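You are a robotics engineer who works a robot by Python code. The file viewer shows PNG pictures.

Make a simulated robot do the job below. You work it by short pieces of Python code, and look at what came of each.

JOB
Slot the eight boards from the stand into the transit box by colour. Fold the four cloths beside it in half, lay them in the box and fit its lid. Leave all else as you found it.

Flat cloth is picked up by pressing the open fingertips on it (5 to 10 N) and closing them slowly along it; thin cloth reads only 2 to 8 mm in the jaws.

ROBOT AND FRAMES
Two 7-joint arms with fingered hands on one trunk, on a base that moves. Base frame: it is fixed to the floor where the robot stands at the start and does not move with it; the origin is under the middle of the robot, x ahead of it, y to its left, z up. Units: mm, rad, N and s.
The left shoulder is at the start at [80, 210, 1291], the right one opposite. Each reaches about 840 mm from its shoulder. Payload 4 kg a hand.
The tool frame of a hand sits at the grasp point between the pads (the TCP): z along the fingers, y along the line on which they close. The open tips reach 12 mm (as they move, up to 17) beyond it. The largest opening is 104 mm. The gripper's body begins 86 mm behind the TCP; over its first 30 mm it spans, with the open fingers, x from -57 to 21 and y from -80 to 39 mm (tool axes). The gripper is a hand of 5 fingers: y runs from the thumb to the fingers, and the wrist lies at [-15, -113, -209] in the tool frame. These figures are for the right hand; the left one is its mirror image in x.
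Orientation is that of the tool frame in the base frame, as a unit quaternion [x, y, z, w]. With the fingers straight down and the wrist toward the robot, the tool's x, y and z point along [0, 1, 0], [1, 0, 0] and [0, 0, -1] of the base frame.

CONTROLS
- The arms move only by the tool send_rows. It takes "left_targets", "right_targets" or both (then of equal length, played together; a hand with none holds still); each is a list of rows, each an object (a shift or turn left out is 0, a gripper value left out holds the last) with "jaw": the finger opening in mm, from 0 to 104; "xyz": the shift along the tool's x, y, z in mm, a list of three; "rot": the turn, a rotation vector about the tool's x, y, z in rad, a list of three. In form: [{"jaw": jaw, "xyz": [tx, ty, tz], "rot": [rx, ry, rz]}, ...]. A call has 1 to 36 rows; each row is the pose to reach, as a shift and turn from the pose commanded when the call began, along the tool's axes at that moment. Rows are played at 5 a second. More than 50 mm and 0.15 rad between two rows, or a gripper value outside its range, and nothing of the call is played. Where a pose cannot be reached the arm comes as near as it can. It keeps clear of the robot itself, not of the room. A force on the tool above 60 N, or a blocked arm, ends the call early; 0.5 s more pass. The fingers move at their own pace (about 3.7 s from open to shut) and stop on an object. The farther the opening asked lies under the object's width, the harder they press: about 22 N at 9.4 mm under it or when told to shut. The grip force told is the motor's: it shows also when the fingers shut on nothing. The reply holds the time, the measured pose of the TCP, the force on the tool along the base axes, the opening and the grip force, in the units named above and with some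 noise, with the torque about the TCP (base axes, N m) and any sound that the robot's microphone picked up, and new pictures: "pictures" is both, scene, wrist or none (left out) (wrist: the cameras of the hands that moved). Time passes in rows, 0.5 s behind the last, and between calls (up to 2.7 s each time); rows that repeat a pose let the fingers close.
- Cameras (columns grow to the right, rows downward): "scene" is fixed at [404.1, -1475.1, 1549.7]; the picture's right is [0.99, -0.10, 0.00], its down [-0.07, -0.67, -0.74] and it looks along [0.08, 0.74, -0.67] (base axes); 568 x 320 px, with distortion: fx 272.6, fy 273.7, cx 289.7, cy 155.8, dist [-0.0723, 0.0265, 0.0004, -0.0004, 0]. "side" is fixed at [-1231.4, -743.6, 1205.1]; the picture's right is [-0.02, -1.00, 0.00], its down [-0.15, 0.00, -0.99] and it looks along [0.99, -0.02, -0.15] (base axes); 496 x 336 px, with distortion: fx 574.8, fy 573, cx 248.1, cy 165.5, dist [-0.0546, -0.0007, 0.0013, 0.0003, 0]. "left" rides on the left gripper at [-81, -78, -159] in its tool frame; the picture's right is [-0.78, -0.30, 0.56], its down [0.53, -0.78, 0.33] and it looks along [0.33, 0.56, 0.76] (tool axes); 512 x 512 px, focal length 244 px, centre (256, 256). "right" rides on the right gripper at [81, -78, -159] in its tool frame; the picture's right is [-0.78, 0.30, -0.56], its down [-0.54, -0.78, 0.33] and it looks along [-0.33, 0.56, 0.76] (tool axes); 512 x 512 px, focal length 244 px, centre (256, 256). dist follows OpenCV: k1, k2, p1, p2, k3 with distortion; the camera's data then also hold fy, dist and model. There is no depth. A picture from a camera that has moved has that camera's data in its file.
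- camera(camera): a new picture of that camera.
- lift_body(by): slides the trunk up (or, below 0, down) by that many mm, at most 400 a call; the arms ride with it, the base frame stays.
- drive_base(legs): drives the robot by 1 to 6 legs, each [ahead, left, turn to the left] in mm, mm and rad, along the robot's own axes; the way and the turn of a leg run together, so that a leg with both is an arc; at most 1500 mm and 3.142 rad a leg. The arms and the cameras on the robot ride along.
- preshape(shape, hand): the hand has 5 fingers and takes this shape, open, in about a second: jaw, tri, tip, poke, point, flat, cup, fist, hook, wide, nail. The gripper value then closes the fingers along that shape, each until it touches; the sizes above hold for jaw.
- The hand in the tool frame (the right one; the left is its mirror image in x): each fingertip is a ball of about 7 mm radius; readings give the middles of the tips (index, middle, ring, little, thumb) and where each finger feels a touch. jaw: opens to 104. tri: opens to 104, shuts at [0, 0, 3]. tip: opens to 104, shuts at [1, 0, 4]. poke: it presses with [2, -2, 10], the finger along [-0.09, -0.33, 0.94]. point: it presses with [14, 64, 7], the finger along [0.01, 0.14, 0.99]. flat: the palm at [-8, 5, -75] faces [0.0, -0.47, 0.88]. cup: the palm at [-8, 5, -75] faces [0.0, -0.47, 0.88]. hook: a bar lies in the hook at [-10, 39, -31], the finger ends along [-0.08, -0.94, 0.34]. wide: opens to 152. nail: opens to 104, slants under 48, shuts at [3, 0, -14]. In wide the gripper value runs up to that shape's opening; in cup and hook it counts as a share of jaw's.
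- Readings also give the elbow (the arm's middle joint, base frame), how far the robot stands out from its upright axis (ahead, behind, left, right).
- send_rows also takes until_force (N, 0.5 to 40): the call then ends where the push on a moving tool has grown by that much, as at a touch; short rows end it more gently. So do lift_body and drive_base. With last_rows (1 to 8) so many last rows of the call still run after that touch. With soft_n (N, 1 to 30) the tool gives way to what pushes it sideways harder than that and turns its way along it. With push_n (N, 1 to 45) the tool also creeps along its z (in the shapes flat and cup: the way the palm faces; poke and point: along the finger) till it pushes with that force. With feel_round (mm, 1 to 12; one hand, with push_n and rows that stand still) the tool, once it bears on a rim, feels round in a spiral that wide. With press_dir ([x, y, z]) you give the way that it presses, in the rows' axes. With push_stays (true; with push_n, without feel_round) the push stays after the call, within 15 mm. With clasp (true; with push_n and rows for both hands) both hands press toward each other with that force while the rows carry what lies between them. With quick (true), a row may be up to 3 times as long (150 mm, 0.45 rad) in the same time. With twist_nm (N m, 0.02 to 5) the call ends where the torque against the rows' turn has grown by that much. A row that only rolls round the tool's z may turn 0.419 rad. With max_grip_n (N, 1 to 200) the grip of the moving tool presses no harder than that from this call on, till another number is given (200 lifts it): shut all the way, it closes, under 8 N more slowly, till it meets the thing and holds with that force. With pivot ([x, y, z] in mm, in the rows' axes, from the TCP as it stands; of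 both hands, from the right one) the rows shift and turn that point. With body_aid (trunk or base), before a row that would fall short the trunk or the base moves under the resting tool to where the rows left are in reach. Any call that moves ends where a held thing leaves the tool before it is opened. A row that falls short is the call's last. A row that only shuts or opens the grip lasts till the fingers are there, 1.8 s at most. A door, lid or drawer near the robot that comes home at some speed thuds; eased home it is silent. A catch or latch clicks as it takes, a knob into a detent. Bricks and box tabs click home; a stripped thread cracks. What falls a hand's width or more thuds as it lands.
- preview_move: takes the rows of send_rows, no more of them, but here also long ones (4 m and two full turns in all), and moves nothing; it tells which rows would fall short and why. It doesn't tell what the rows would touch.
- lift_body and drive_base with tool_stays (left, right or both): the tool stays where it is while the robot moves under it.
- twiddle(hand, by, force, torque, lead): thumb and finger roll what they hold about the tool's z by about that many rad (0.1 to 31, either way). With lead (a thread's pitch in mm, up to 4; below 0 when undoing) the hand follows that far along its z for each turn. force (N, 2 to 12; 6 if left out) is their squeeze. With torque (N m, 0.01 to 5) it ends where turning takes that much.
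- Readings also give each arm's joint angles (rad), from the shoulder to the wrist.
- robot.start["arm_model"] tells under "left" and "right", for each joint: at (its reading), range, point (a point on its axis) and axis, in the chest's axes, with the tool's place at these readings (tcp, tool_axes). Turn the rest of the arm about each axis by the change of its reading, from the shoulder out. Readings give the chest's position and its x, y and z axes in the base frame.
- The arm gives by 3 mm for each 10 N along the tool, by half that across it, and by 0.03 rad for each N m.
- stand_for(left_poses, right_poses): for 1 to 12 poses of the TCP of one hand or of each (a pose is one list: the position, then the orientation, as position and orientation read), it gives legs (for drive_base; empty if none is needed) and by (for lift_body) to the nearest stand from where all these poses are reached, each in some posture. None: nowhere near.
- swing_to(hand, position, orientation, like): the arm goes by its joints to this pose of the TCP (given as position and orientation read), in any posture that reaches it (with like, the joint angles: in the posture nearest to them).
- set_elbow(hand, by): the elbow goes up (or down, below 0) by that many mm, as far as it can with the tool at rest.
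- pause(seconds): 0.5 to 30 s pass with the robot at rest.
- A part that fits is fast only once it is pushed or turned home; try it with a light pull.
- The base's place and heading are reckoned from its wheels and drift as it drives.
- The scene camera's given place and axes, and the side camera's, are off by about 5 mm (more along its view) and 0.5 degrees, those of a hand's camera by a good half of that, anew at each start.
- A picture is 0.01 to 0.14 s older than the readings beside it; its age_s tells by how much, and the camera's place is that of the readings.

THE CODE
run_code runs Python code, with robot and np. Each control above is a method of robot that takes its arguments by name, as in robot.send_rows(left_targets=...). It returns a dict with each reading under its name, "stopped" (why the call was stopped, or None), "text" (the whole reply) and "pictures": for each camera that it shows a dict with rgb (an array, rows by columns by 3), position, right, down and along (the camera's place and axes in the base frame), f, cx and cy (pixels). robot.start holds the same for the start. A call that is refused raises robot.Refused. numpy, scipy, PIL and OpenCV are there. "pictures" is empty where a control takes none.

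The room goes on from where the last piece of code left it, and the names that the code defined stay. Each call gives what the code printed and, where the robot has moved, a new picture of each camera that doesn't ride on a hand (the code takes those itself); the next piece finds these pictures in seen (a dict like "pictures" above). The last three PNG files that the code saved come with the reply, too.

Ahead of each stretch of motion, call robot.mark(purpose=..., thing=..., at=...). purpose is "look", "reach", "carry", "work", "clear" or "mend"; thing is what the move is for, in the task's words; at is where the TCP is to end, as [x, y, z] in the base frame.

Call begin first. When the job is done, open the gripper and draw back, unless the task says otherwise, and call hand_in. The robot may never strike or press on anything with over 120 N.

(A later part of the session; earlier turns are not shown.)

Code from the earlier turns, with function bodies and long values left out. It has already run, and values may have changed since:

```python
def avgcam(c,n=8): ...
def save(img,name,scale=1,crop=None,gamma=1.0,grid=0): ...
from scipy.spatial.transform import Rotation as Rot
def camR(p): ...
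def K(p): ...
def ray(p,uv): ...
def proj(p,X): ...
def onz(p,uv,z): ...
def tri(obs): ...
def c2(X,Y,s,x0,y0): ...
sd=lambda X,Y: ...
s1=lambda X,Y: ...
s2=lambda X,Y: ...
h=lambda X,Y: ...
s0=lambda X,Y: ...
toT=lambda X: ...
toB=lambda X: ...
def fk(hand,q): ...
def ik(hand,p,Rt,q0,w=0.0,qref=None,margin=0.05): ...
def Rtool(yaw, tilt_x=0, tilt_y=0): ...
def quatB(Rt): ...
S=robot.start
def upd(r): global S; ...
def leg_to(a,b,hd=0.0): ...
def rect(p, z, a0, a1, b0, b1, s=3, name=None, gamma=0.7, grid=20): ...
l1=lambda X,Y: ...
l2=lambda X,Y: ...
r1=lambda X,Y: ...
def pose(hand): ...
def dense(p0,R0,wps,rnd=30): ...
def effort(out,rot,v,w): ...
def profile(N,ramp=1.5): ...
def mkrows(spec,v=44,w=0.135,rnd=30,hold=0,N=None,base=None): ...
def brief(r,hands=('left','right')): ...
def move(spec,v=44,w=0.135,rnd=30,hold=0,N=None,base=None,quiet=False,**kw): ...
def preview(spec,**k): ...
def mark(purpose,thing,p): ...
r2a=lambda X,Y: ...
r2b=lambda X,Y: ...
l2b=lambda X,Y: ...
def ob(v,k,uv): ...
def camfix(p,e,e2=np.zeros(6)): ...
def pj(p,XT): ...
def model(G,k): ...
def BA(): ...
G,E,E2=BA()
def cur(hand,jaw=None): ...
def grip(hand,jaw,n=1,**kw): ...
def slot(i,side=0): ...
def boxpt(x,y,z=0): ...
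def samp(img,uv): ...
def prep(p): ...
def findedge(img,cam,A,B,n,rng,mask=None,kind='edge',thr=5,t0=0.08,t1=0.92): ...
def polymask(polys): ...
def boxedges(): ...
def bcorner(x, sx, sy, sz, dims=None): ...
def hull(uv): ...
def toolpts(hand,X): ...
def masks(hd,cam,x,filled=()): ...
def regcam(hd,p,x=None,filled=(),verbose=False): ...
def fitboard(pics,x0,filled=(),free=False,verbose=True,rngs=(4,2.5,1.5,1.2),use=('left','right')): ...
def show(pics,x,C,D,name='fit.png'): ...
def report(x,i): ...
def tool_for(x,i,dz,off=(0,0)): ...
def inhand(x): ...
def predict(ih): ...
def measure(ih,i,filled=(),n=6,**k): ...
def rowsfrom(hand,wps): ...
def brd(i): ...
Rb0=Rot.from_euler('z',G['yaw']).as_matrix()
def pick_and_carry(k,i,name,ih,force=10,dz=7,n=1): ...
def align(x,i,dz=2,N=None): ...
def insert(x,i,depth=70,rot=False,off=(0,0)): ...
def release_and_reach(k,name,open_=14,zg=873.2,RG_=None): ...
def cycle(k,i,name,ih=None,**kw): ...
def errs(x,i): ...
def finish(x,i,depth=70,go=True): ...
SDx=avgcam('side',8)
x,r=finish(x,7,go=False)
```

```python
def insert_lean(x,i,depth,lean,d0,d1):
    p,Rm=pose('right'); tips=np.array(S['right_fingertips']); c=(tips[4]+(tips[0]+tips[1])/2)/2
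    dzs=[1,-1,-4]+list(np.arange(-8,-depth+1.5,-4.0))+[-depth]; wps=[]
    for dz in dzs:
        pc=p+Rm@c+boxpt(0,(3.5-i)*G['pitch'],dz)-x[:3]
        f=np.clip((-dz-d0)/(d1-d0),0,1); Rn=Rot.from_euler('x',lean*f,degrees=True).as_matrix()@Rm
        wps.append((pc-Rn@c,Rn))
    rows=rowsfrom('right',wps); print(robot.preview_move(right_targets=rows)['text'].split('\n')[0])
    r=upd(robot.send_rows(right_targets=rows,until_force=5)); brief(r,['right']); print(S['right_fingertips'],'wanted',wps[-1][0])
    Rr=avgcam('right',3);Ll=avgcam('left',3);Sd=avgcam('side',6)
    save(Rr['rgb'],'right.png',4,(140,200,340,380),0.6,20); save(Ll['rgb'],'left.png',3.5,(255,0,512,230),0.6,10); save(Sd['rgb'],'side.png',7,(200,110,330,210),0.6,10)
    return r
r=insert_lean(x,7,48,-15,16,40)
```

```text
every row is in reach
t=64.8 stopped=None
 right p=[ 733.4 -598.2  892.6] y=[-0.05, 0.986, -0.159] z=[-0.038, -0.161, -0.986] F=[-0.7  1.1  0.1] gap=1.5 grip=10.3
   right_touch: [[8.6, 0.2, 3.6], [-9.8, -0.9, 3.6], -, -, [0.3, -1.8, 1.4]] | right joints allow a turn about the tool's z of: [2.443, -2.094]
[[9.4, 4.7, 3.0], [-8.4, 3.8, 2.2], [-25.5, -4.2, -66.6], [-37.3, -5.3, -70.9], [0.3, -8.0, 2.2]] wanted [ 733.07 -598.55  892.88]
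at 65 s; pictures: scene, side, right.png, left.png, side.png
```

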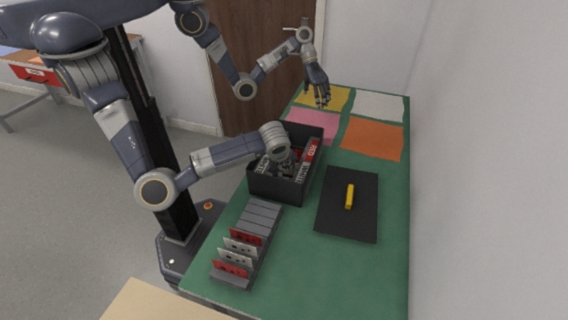

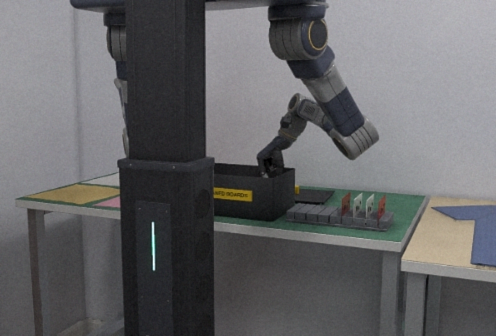

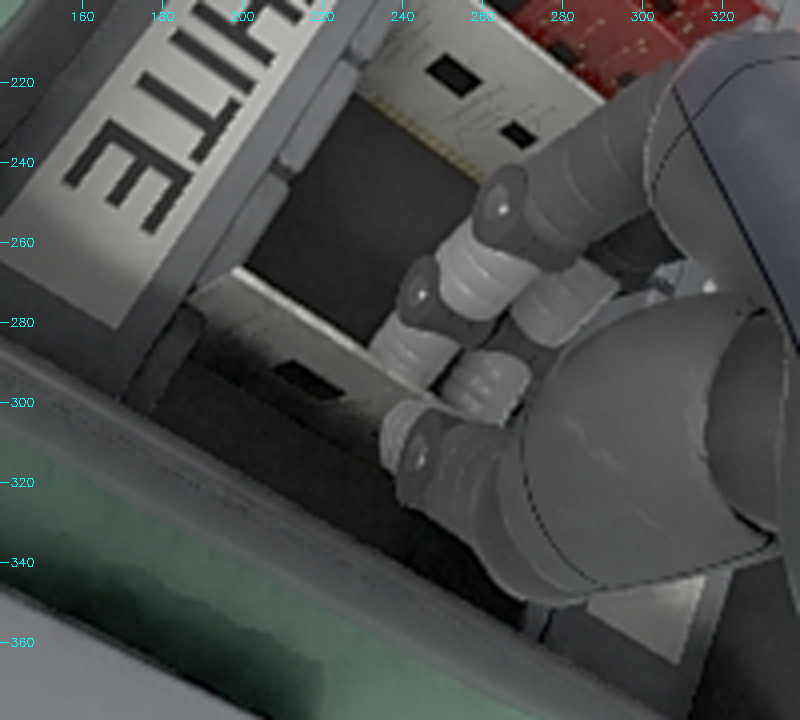

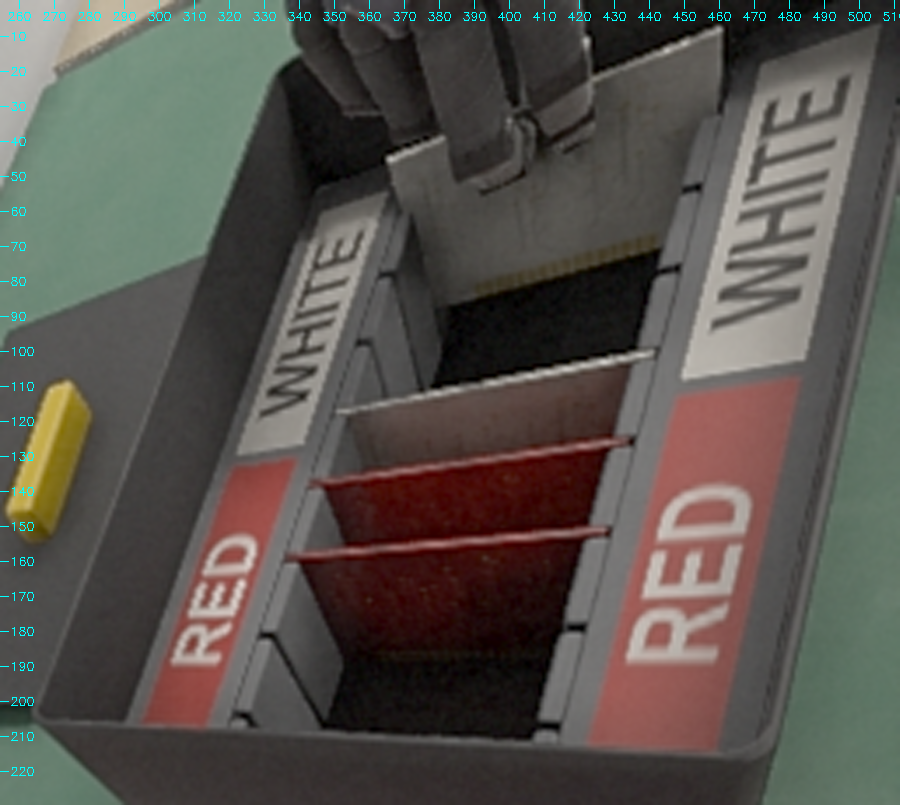

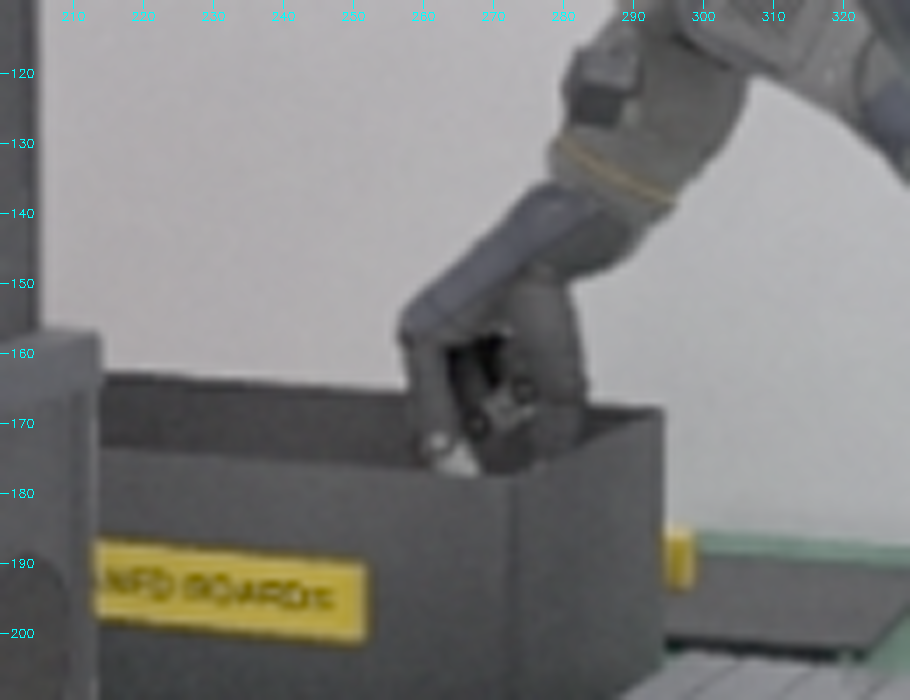

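```python
FILLED=[4,3,2,7]
RG=Rtool(90.3,-4.5)
IH=(np.array([0.3,-5.5,65.2]),Rtool(90.6,-5).T@Rb0)
r=release_and_reach(4,'red board',open_=8,zg=872.5)
Ll=avgcam('left',3); save(Ll['rgb'],'left.png',3.5,(255,0,512,230),0.6,10)
if not r['stopped']:
    r=pick_and_carry(4,0,'red board',IH,n=2,dz=8)
    if r: x=measure(IH,0,FILLED,rngs=(6,4,2.5,1.5,1.2))
```

```text
t=68.6 stopped=None
 right p=[ 717.  -820.6  871.3] y=[-0.008, 0.996, 0.084] z=[0.0, 0.084, -0.996] F=[-0.4  0.5  1.1] gap=12.6 grip=0.0
   right joints allow a turn about the tool's z of: [2.793, -1.92]
grasp error [-0.95 -0.7  -1.2 ]
t=69.8 stopped=None
 right p=[ 717.1 -820.6  871.6] y=[-0.008, 0.996, 0.084] z=[0.0, 0.084, -0.996] F=[-0.4  0.7  1. ] gap=0.0 grip=10.0
   right_touch: [[8.8, 0.0, 4.9], [-9.8, 1.5, 3.3], -, -, [-0.2, -1.0, 3.5]] | right joints allow a turn about the tool's z of: [2.793, -1.92]
[[9.2, 5.8, 3.5], [-10.4, 5.8, 3.7], [-24.9, -7.1, -59.5], [-36.1, -7.9, -65.4], [0.2, -5.7, 2.9]]
t=73.9 stopped=None
 right p=[ 733.9 -367.4  945.7] y=[-0.008, 0.997, 0.082] z=[0.001, 0.082, -0.997] F=[ 0.8 -0.8 -0.1] gap=0.0 grip=10.2
   right_touch: [[9.5, 0.8, 4.7], [-8.6, 1.7, 2.9], -, -, [0.1, -1.3, 3.2]] | right joints allow a turn about the tool's z of: [2.618, -0.873]
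[[9.2, 5.8, 3.5], [-8.7, 6.2, 3.5], [-24.8, -5.2, -64.7], [-36.6, -6.1, -70.1], [0.4, -7.5, 3.1]]
left cam 74 [ 0.61 -0.07  0.17] [0.   0.02 0.  ] med res px 0.10
right cam 87 [-0.01 -0.75 -0.15] [-0.01 -0.01 -0.27] med res px 0.21
edges ['l7:-0.07', 'l14:0.05', 'l4:0.08', 'l5:-0.02', 'r24:0.02', 'r14:0.02', 'r5:-0.04'] dims [100.  70.]
 corner -1 minus slot [1.39 1.2  9.21]
 corner 1 minus slot [1.36 3.2  8.59]
 board rot deg [-0.16  0.35  1.42]
 in tool [ 0.2  -4.56 62.89]
at 74 s; pictures: scene, side, left.png, fit.png
```

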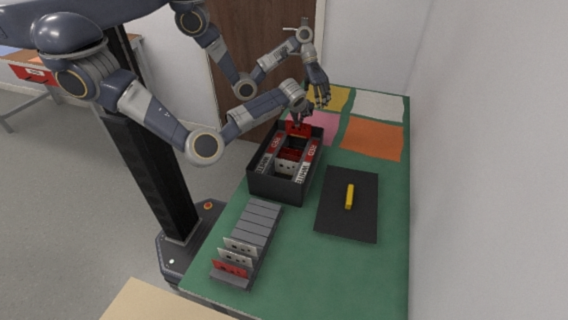

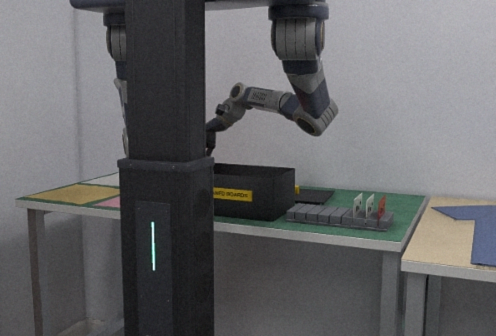

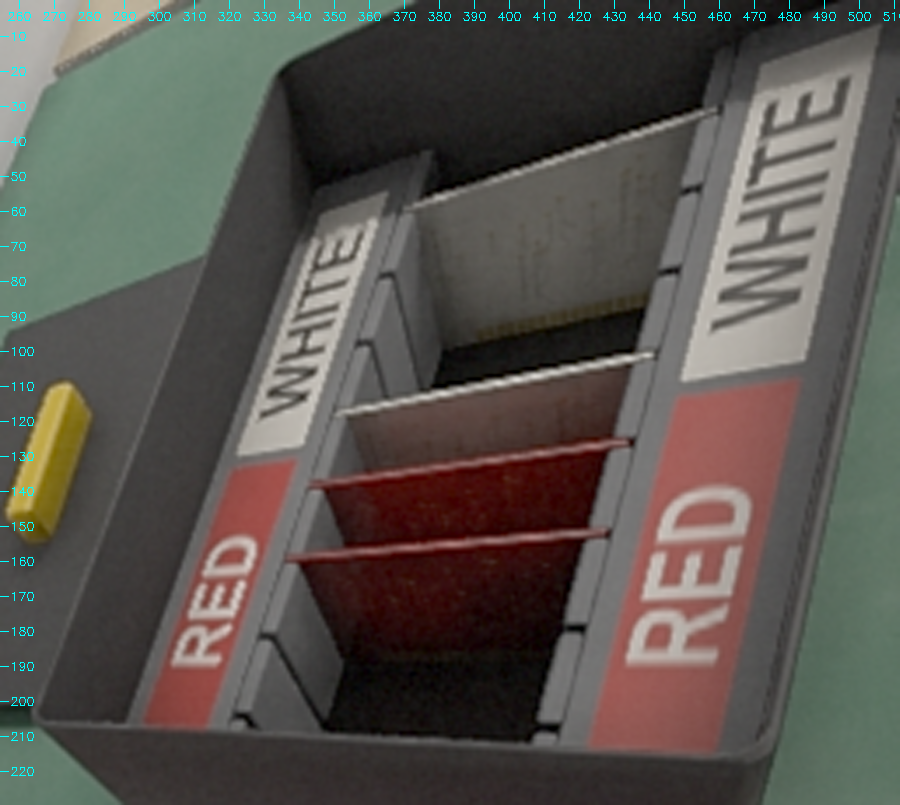

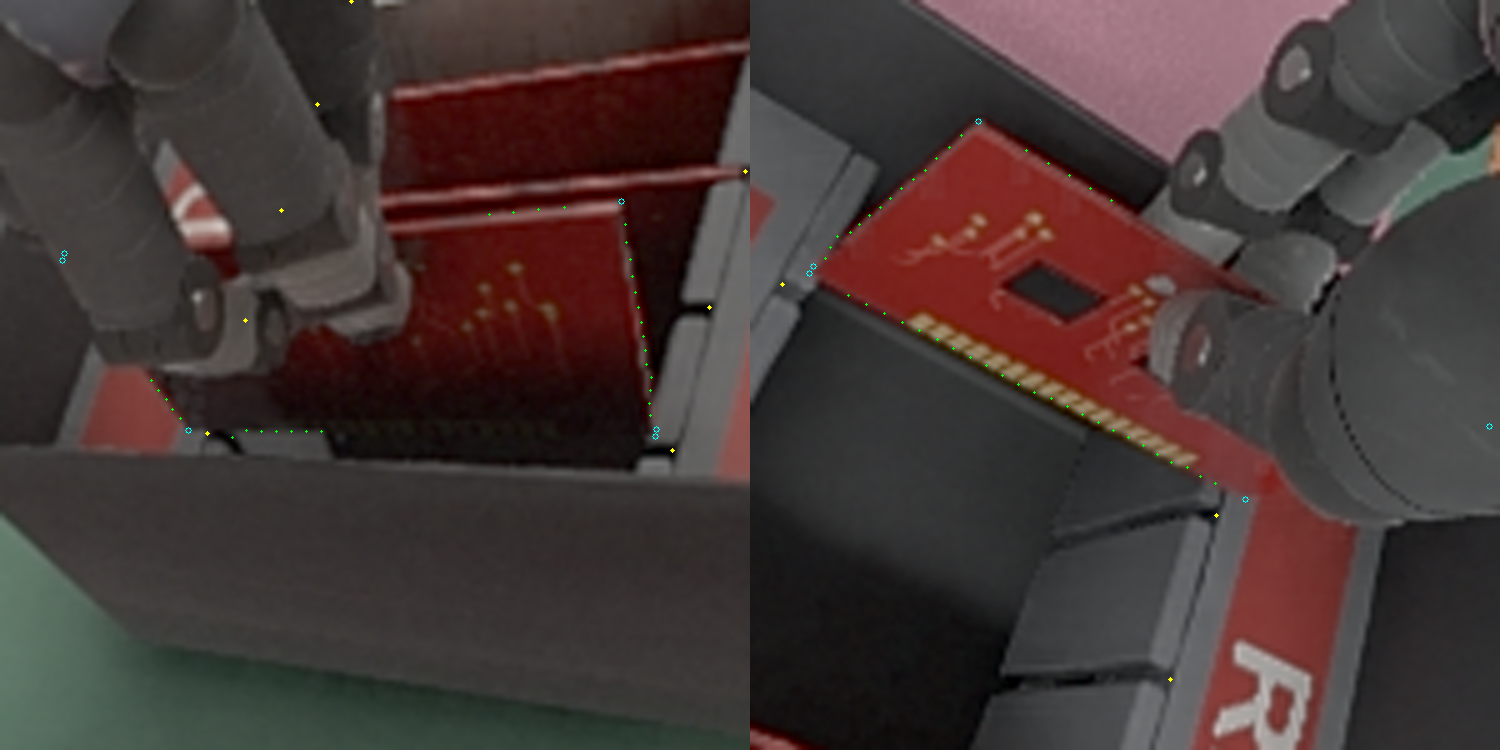

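```python
x,r=finish(x,0,go=False); e,yw,db,da=errs(x,0); print(yw,db,da)
```

```text
t=74.8 stopped=None
 right p=[ 732.7 -370.7  938.9] y=[0.01, 0.996, 0.086] z=[0.009, 0.085, -0.996] F=[0.4 0.5 0.3] gap=0.0 grip=10.0
   right_touch: [[10.2, 1.1, 4.0], [-9.5, 0.9, 3.7], -, -, [1.2, -1.2, 2.8]] | right joints allow a turn about the tool's z of: [2.618, -0.873]
 wanted [ 732.09 -369.74  938.8 ] [0.012, 0.996, 0.085] [0.008, 0.085, -0.996] [[9.2, 5.8, 3.5], [-8.7, 6.2, 3.5], [-25.1, -3.9, -64.5], [-36.6, -6.1, -70.1], [0.9, -6.0, 2.7]]
left cam 74 [0.58 0.03 0.15] [0.   0.03 0.01] med res px 0.11
right cam 85 [ 0.06 -0.96 -0.14] [ 0.02 -0.03 -0.27] med res px 0.20
edges ['l7:0.03', 'l14:0.18', 'l4:-0.01', 'l5:-0.20', 'r24:-0.00', 'r14:0.10', 'r5:0.01'] dims [100.  70.]
 corner -1 minus slot [ 0.54 -0.76  2.09]
 corner 1 minus slot [ 0.54 -1.14  2.46]
 board rot deg [-0.32 -0.22  0.05]
 in tool [ 0.32 -4.57 62.72]
t=75.3 stopped=None
 right p=[ 731.7 -369.3  937.9] y=[0.011, 0.996, 0.093] z=[0.005, 0.093, -0.996] F=[-0.6  0.4  0.3] gap=0.0 grip=10.6
   right_touch: [[9.1, 0.8, 4.0], [-9.3, 1.2, 3.5], -, -, [2.1, -0.4, 3.3]] | right joints allow a turn about the tool's z of: [2.618, -0.873]
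 wanted [ 732.43 -370.13  938.22] [0.007, 0.996, 0.091] [0.005, 0.091, -0.996] [[9.2, 5.8, 3.5], [-8.7, 6.2, 3.5], [-25.1, -3.9, -64.5], [-36.6, -6.1, -70.1], [0.9, -6.0, 2.7]]
left cam 75 [0.61 0.16 0.39] [-0.    0.    0.03] med res px 0.10
right cam 87 [-0.06 -1.   -0.03] [-0.01 -0.01 -0.23] med res px 0.19
edges ['l7:0.19', 'l14:0.15', 'l4:-0.03', 'l5:-0.33', 'r24:-0.03', 'r14:0.08', 'r5:-0.01'] dims [100.  70.]
 corner -1 minus slot [-0.69  1.17  1.19]
 corner 1 minus slot [-0.69  0.79  1.29]
 board rot deg [ 0.13 -0.06  0.05]
 in tool [ 0.27 -4.5  62.77]
t=75.8 stopped=None
 right p=[ 733.9 -370.3  938.2] y=[0.002, 0.996, 0.091] z=[0.003, 0.091, -0.996] F=[-0.4 -0.1 -0.3] gap=0.0 grip=10.1
   right_touch: [[9.2, 0.4, 3.8], [-9.1, 1.1, 3.0], -, -, [0.9, -1.4, 3.3]] | right joints allow a turn about the tool's z of: [2.618, -0.873]
 wanted [ 732.44 -370.17  938.26] [0.007, 0.996, 0.091] [0.004, 0.091, -0.996] [[9.2, 5.8, 3.5], [-8.7, 6.2, 3.5], [-25.1, -3.9, -64.5], [-36.6, -6.1, -70.1], [0.9, -6.0, 2.7]]
left cam 73 [0.64 0.26 0.18] [-0.01  0.03  0.01] med res px 0.10
right cam 86 [ 0.06 -0.97 -0.09] [ 0.02 -0.06 -0.26] med res px 0.19
edges ['l6:-0.02', 'l13:0.07', 'l4:0.01', 'l5:-0.10', 'r24:0.01', 'r14:0.05', 'r5:-0.01'] dims [100.  70.]
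 corner -1 minus slot [ 1.41 -0.55  1.57]
 corner 1 minus slot [1.4  0.1  1.46]
 board rot deg [-0.06  0.06  0.64]
 in tool [ 0.29 -4.56 62.78]
not aligned
0.32300427577325763 0.22408684180032878 1.4045107579900105
at 76 s; pictures: scene, side, fit.png
```

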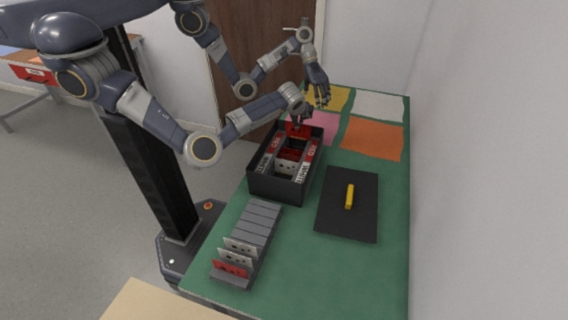

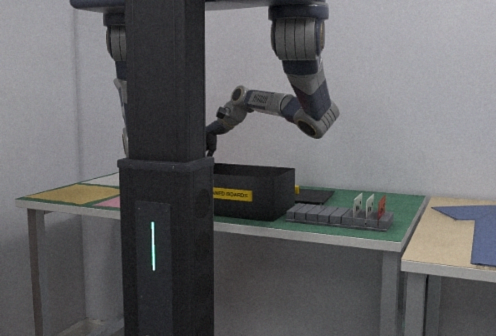

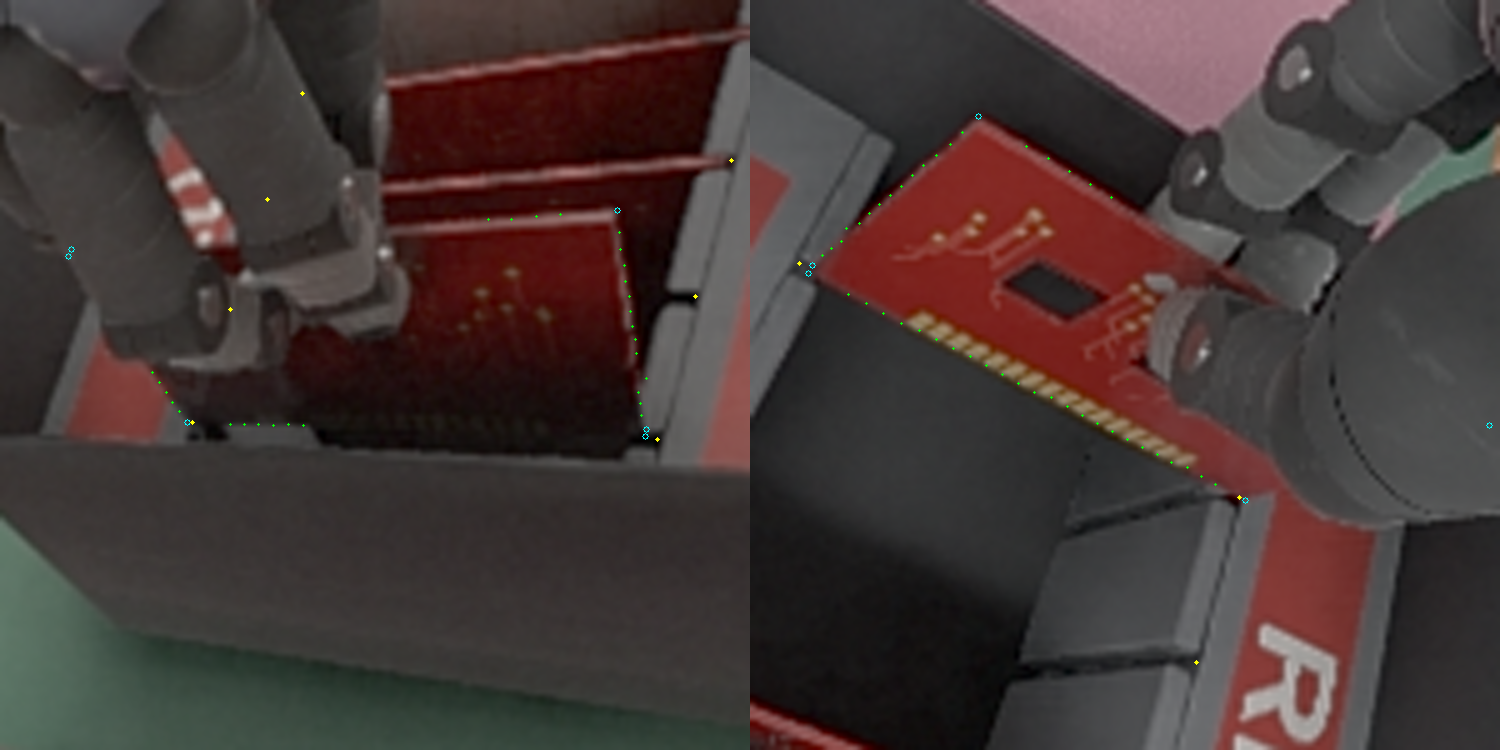

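```python
x2=x.copy(); x2[0]-=0.5
r=insert_lean(x2,0,67,18,12,42)
```

```text
every row is in reach
t=80.1 stopped=None
 right p=[ 732.7 -371.5  869.7] y=[0.004, 0.921, 0.39] z=[0.004, 0.39, -0.921] F=[1.9 0.3 0.5] gap=0.0 grip=9.9
   right_touch: [[7.6, 1.8, 1.4], [-8.8, 0.9, 2.7], -, -, [0.2, -1.0, 4.9]] | right joints allow a turn about the tool's z of: [3.142, -0.873]
[[7.5, 5.1, 3.7], [-8.7, 6.2, 3.5], [-25.1, -3.9, -64.5], [-36.6, -6.1, -70.1], [0.1, -5.5, 3.5]] wanted [ 732.97 -371.04  869.45]
at 80 s; pictures: scene, side, right.png, left.png, side.png
```

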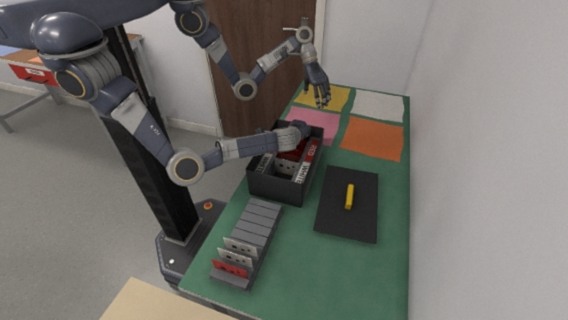

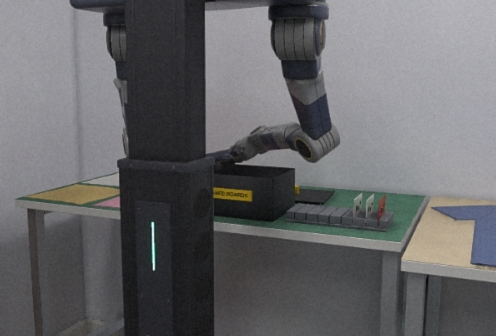

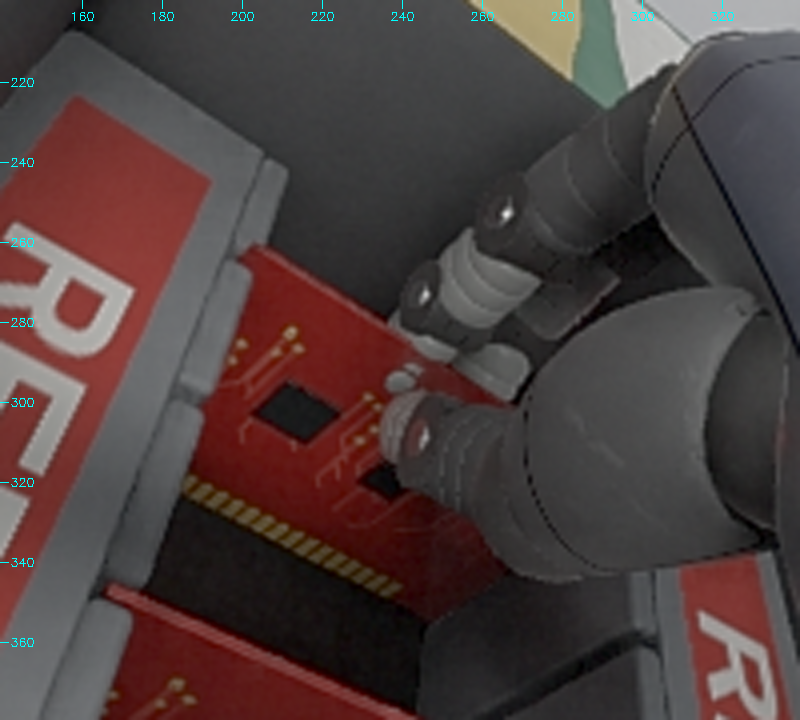

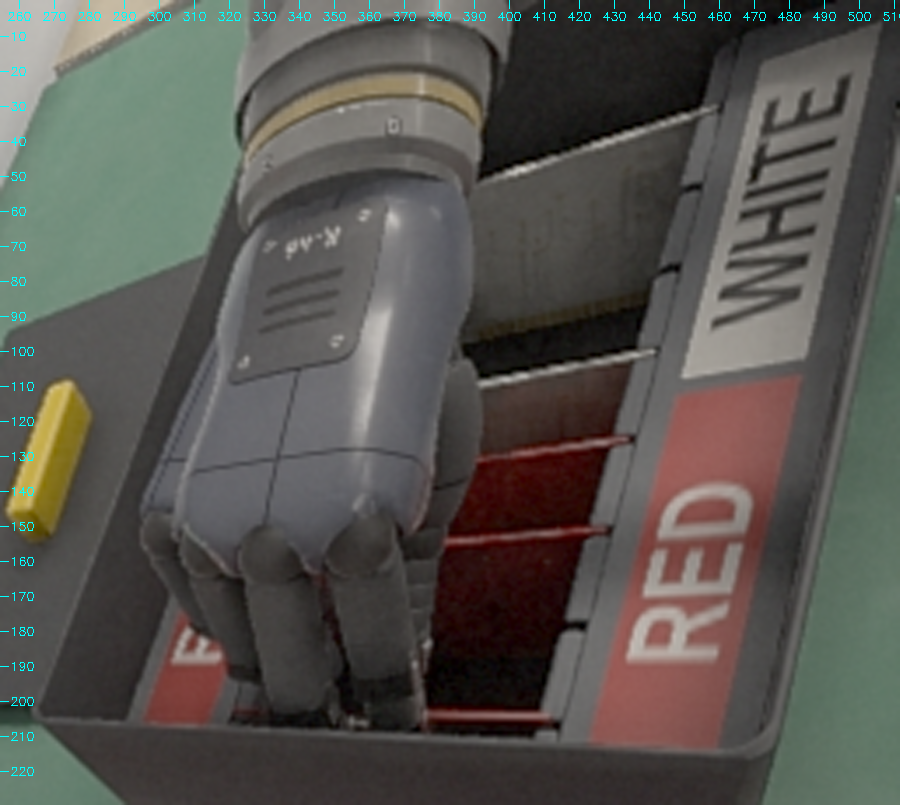

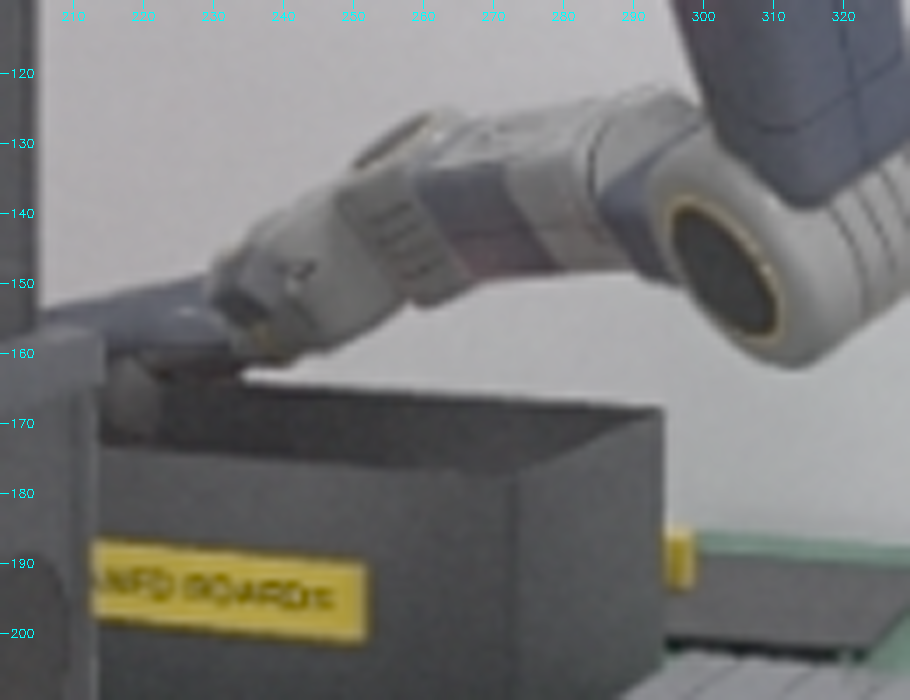

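```python
FILLED=[4,3,2,7,0]
IH=(np.array([0.3,-5.2,64.5]),Rtool(90.3,-4.9).T@Rb0)
def finish(x,i,depth=70,go=True):
    for it in range(2):
        x=align(x,i,2 if it==0 else 1.6,N=None if it==0 else 1)
        e,yw,db,da=errs(x,i)
        if yw<0.45 and db<1.3 and da<1.6 and abs(x[3])<0.02 and abs(x[4])<0.015: break
    else: print('not aligned'); return x,None
    x2=x.copy(); x2[:2]-=0.25*e.mean(0)[:2]
    return x,(insert(x2,i,depth) if go else None)
x=cycle(5,6,'white board',open_=10)
```

```text
t=86.0 stopped=None
 right p=[ 718.4 -852.3  872.6] y=[-0.006, 0.997, 0.079] z=[-0.003, 0.079, -0.997] F=[-0.4  0.2 -0.8] gap=14.8 grip=0.0
   right joints allow a turn about the tool's z of: [2.618, -1.745]
grasp error [ 0.2  0.6 -0.6]
t=87.3 stopped=None
 right p=[ 718.4 -852.4  872.4] y=[-0.006, 0.997, 0.079] z=[-0.003, 0.079, -0.997] F=[-0.5  0.3 -0.7] gap=1.0 grip=10.1
   right_touch: [[8.5, 0.2, 2.8], [-9.0, 1.1, 2.7], -, -, [0.4, -1.0, 2.6]] | right joints allow a turn about the tool's z of: [2.618, -1.745]
[[8.8, 6.3, 2.5], [-9.3, 5.8, 4.4], [-24.3, -6.9, -59.7], [-36.5, -7.5, -64.3], [0.0, -5.4, 2.5]]
t=90.4 stopped=None
 right p=[ 733.8 -566.4  946.2] y=[-0.008, 0.996, 0.086] z=[-0.0, 0.086, -0.996] F=[-0.7 -0.2 -0.3] gap=0.2 grip=10.3
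   right_touch: [[8.3, 1.2, 3.3], [-8.9, -0.4, 3.0], -, -, [0.2, -1.3, 3.2]] | right joints allow a turn about the tool's z of: [2.443, -2.443]
[[9.0, 6.2, 2.9], [-8.6, 4.5, 3.7], [-25.4, -5.3, -64.8], [-37.2, -6.0, -69.9], [0.0, -5.4, 2.5]]
left cam 127 [1.82 0.56 0.01] [-0.12  0.23  0.02] med res px 0.16
right cam 102 [-0.69 -0.66  0.19] [ 0.06 -0.09 -0.14] med res px 0.12
edges ['l24:-0.00', 'l9:-0.40', 'l1:-0.51', 'l13:0.19', 'r24:-0.00', 'r14:-0.06', 'r5:-0.03'] dims [100.  70.]
 corner -1 minus slot [-0.08  1.22  8.27]
 corner 1 minus slot [-0.09 -0.53  8.39]
 board rot deg [-0.93 -0.06 -0.73]
 in tool [ 0.62 -5.83 63.86]
at 90 s; pictures: scene, side, fit.png
```

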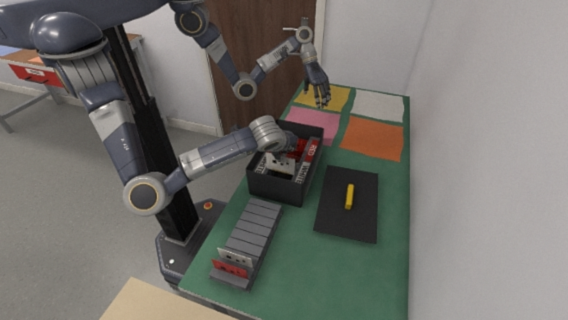

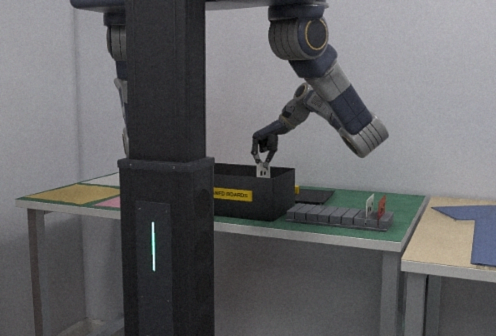

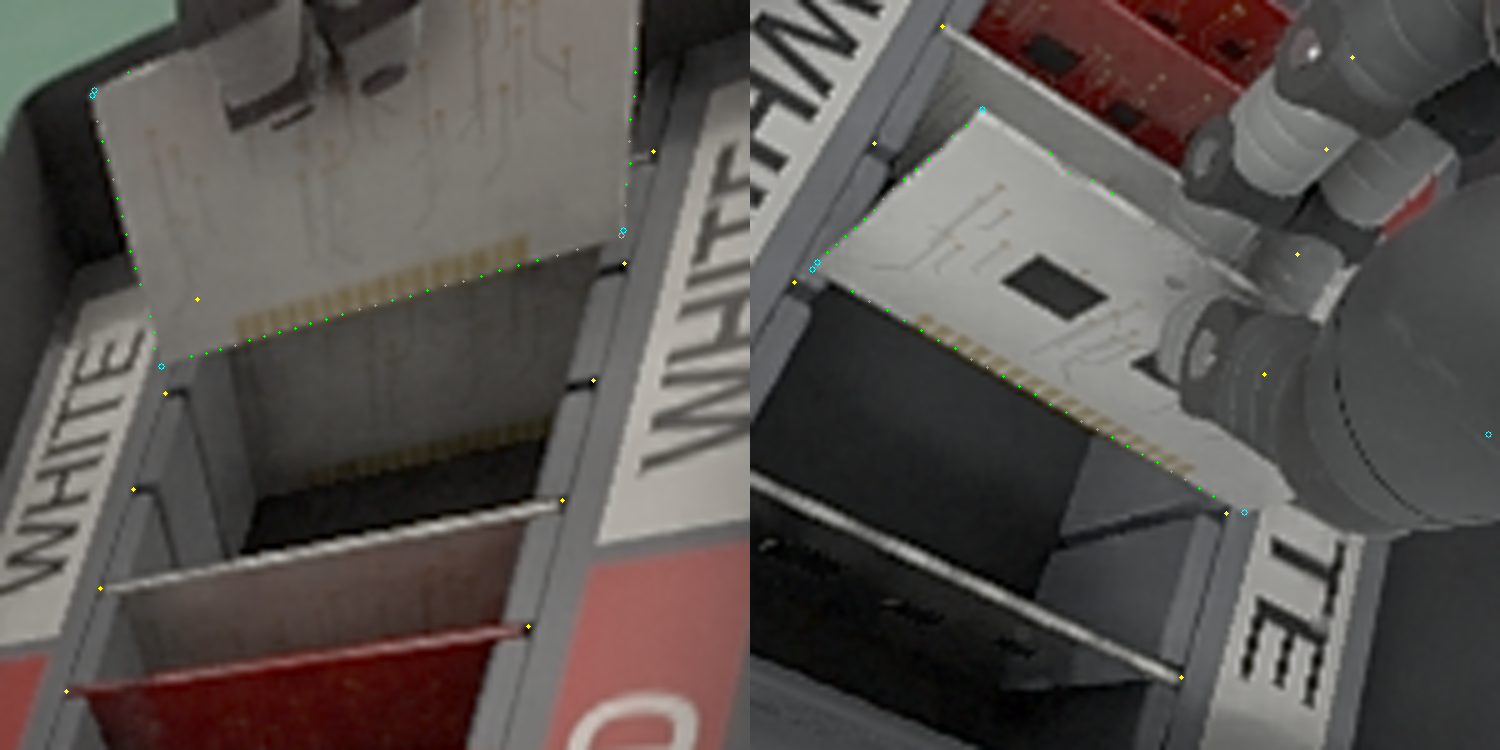

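```python
x,r=finish(x,6)
```

```text
t=91.2 stopped=None
 right p=[ 734.4 -568.   939.9] y=[-0.022, 0.994, 0.103] z=[0.002, 0.103, -0.995] F=[ 0.8  0.7 -0.9] gap=0.2 grip=9.9
   right_touch: [[7.8, 1.1, 2.0], [-9.5, -0.2, 3.1], -, -, [-0.5, -1.5, 2.7]] | right joints allow a turn about the tool's z of: [2.443, -2.269]
 wanted [ 733.97 -567.77  939.87] [-0.025, 0.994, 0.102] [-0.003, 0.102, -0.995] [[9.0, 6.2, 2.9], [-8.6, 4.5, 3.7], [-25.4, -5.3, -64.8], [-37.2, -6.0, -69.9], [0.0, -5.4, 2.5]]
left cam 126 [ 1.63  0.61 -0.06] [-0.11  0.21  0.02] med res px 0.11
right cam 90 [-0.44 -0.75 -0.01] [ 0.07 -0.05 -0.16] med res px 0.15
edges ['l24:-0.02', 'l10:-0.41', 'l1:-0.64', 'l12:0.23', 'r24:-0.00', 'r14:0.00', 'r6:-0.05'] dims [100.  70.]
 corner -1 minus slot [ 0.78 -0.08  1.64]
 corner 1 minus slot [ 0.78 -0.45  2.06]
 board rot deg [-0.06 -0.24  0.06]
 in tool [ 0.55 -5.94 64.03]
t=94.9 stopped=None
 right p=[ 733.8 -568.1  868. ] y=[-0.022, 0.995, 0.101] z=[0.002, 0.101, -0.995] F=[0.5 0.9 0.8] gap=0.0 grip=10.4
   right_touch: [[7.5, 1.0, 2.7], [-8.9, 0.1, 3.4], -, -, [-1.3, -1.3, 2.6]] | right joints allow a turn about the tool's z of: [2.967, -2.094]
[[9.0, 6.2, 2.9], [-8.6, 4.5, 3.7], [-24.6, -4.3, -65.6], [-37.7, -4.6, -69.7], [-0.2, -7.3, 2.2]]
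predicted bottom dz -70.05195093308748
at 95 s; pictures: scene, side, fit.png, right.png, left.png
```

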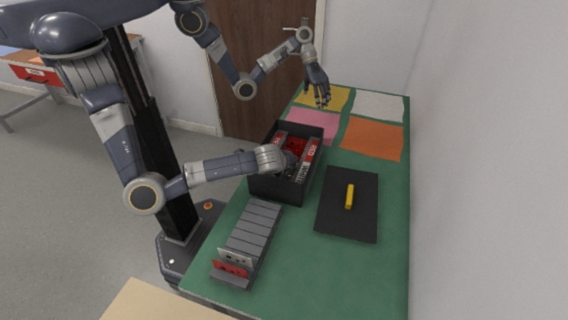

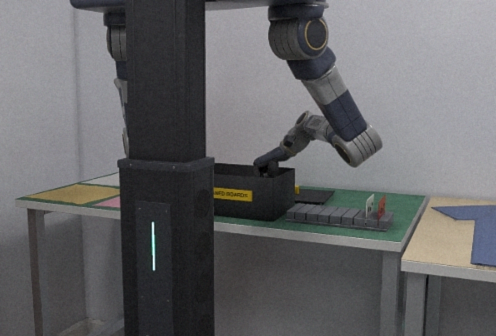

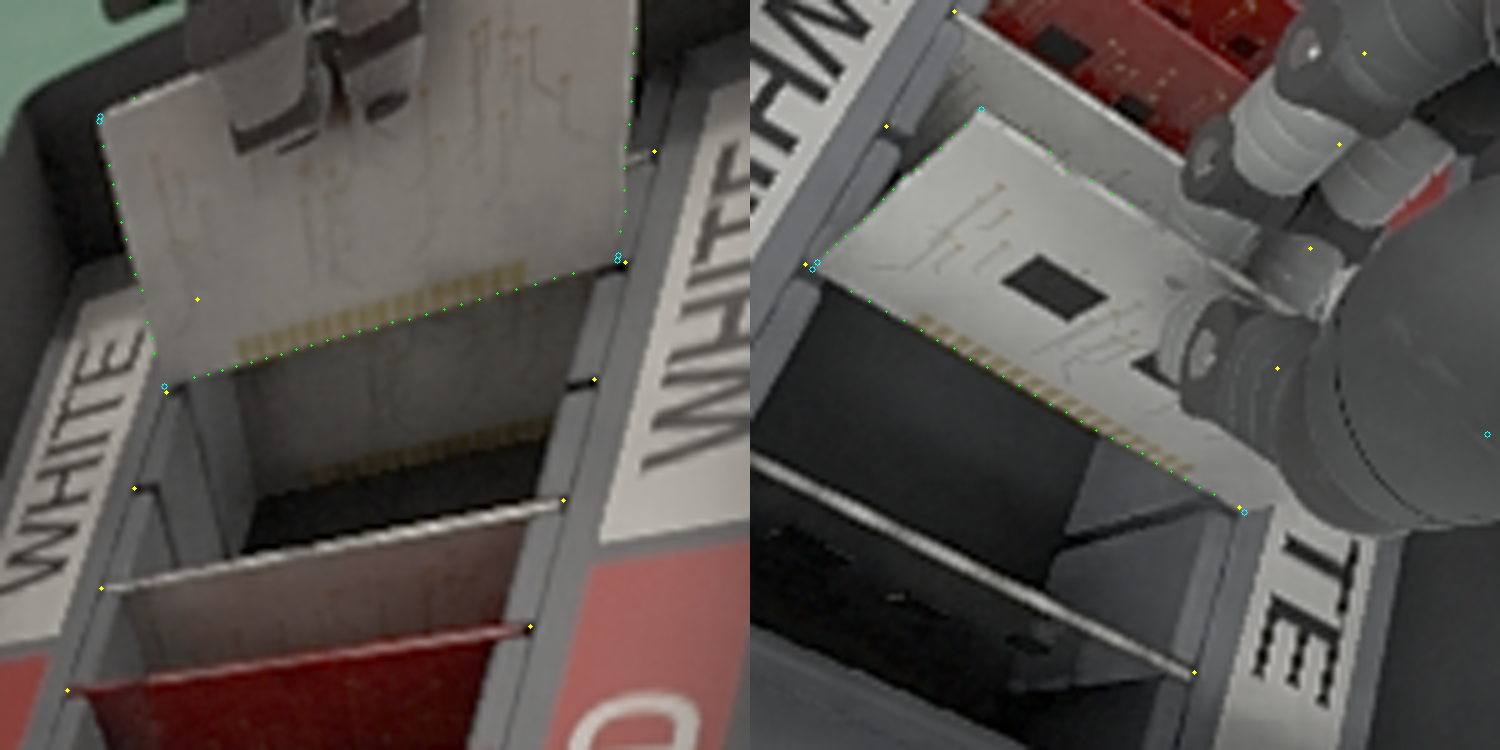

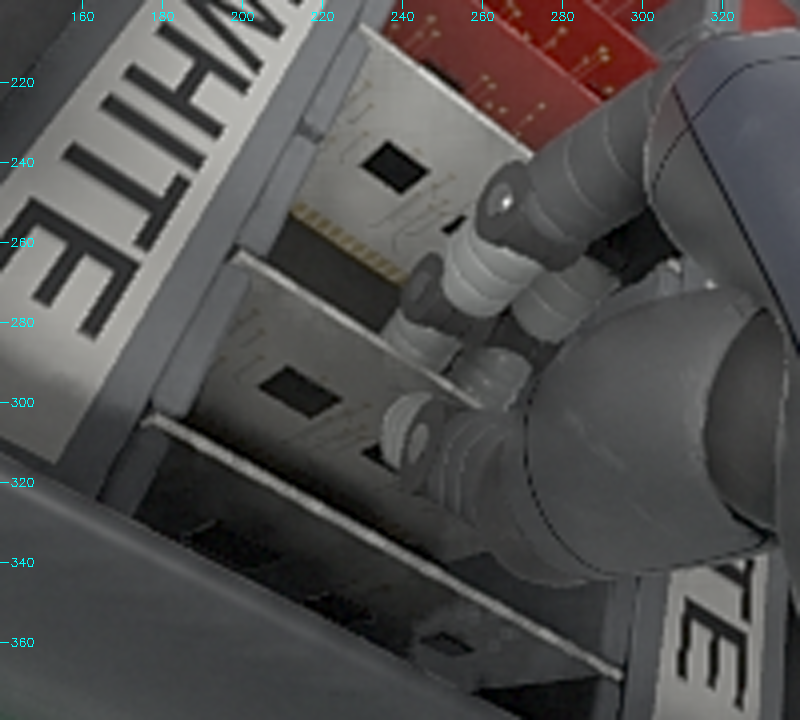

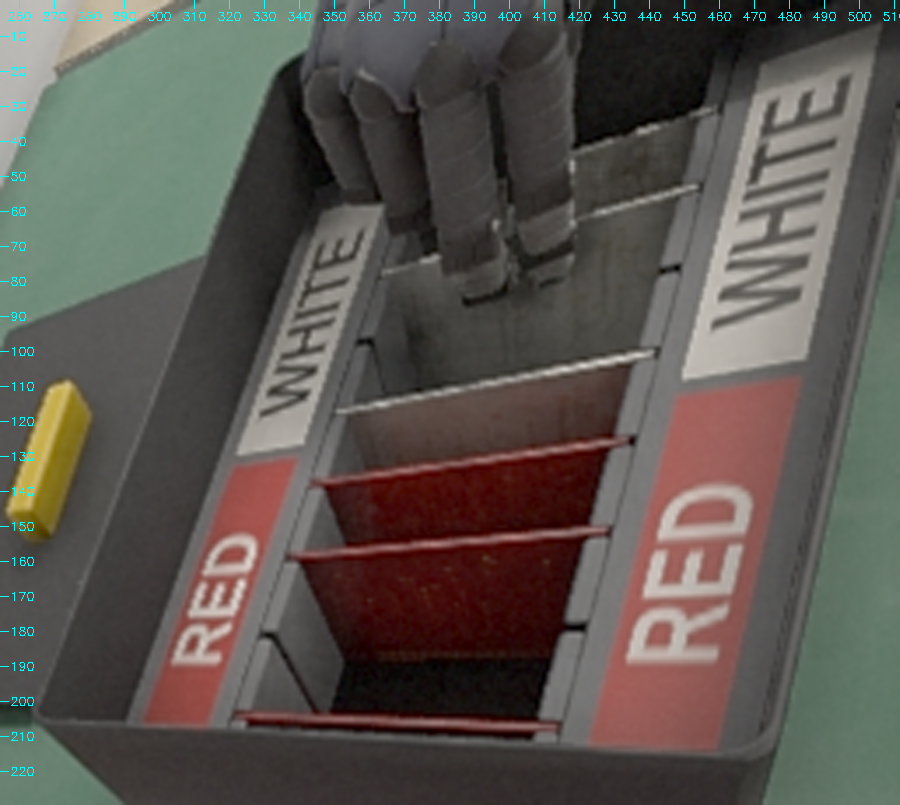

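```python
FILLED=[4,3,2,7,0,6]
IH=(np.array([0.4,-5.5,64.3]),Rtool(90.8,-5.2).T@Rb0)
x=cycle(6,5,'white board',open_=11)
```

```text
t=99.3 stopped=None
 right p=[ 717.9 -886.6  872.1] y=[-0.009, 0.997, 0.081] z=[-0.005, 0.081, -0.997] F=[-0.3  0.3  0.6] gap=16.2 grip=0.1
   right joints allow a turn about the tool's z of: [2.269, -1.745]
grasp error [-0.56 -0.7  -1.1 ]
t=101.2 stopped=None
 right p=[ 718.1 -886.3  872.6] y=[-0.009, 0.997, 0.079] z=[-0.003, 0.079, -0.997] F=[0.  0.4 0.5] gap=0.0 grip=10.0
   right_touch: [[7.2, 0.4, 3.0], [-8.4, 0.1, 2.8], -, -, [-0.1, -1.8, 2.9]] | right joints allow a turn about the tool's z of: [2.269, -1.745]
[[8.4, 6.7, 2.6], [-8.4, 4.7, 4.4], [-24.9, -7.3, -62.6], [-35.5, -8.8, -67.0], [0.6, -6.1, 2.7]]
t=104.7 stopped=None
 right p=[ 735.3 -534.   945.2] y=[-0.01, 0.996, 0.086] z=[-0.0, 0.086, -0.996] F=[-0.2  0.5 -1.3] gap=0.2 grip=9.5
   right_touch: [[9.0, 2.5, 3.0], [-7.1, 0.6, 2.9], -, -, [-0.7, -1.2, 2.9]] | right joints allow a turn about the tool's z of: [2.443, -2.269]
[[8.7, 6.8, 3.1], [-7.8, 3.9, 4.0], [-24.2, -3.9, -64.8], [-36.8, -6.4, -70.0], [1.2, -6.5, 2.3]]
left cam 118 [ 1.56  0.38 -0.03] [-0.09  0.2   0.01] med res px 0.13
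right cam 105 [-0.77 -0.9   0.04] [ 0.04 -0.1  -0.13] med res px 0.11
edges ['l23:0.01', 'l14:-0.04', 'l5:-0.10', 'l14:0.31', 'r24:0.00', 'r14:-0.00', 'r5:-0.00'] dims [100.  70.]
 corner -1 minus slot [1.09 7.72 7.45]
 corner 1 minus slot [ 0.25 -5.67  6.29]
 board rot deg [ 0.15  0.65 -7.42]
 in tool [ 1.46 -4.55 64.43]
at 105 s; pictures: scene, side, fit.png
```

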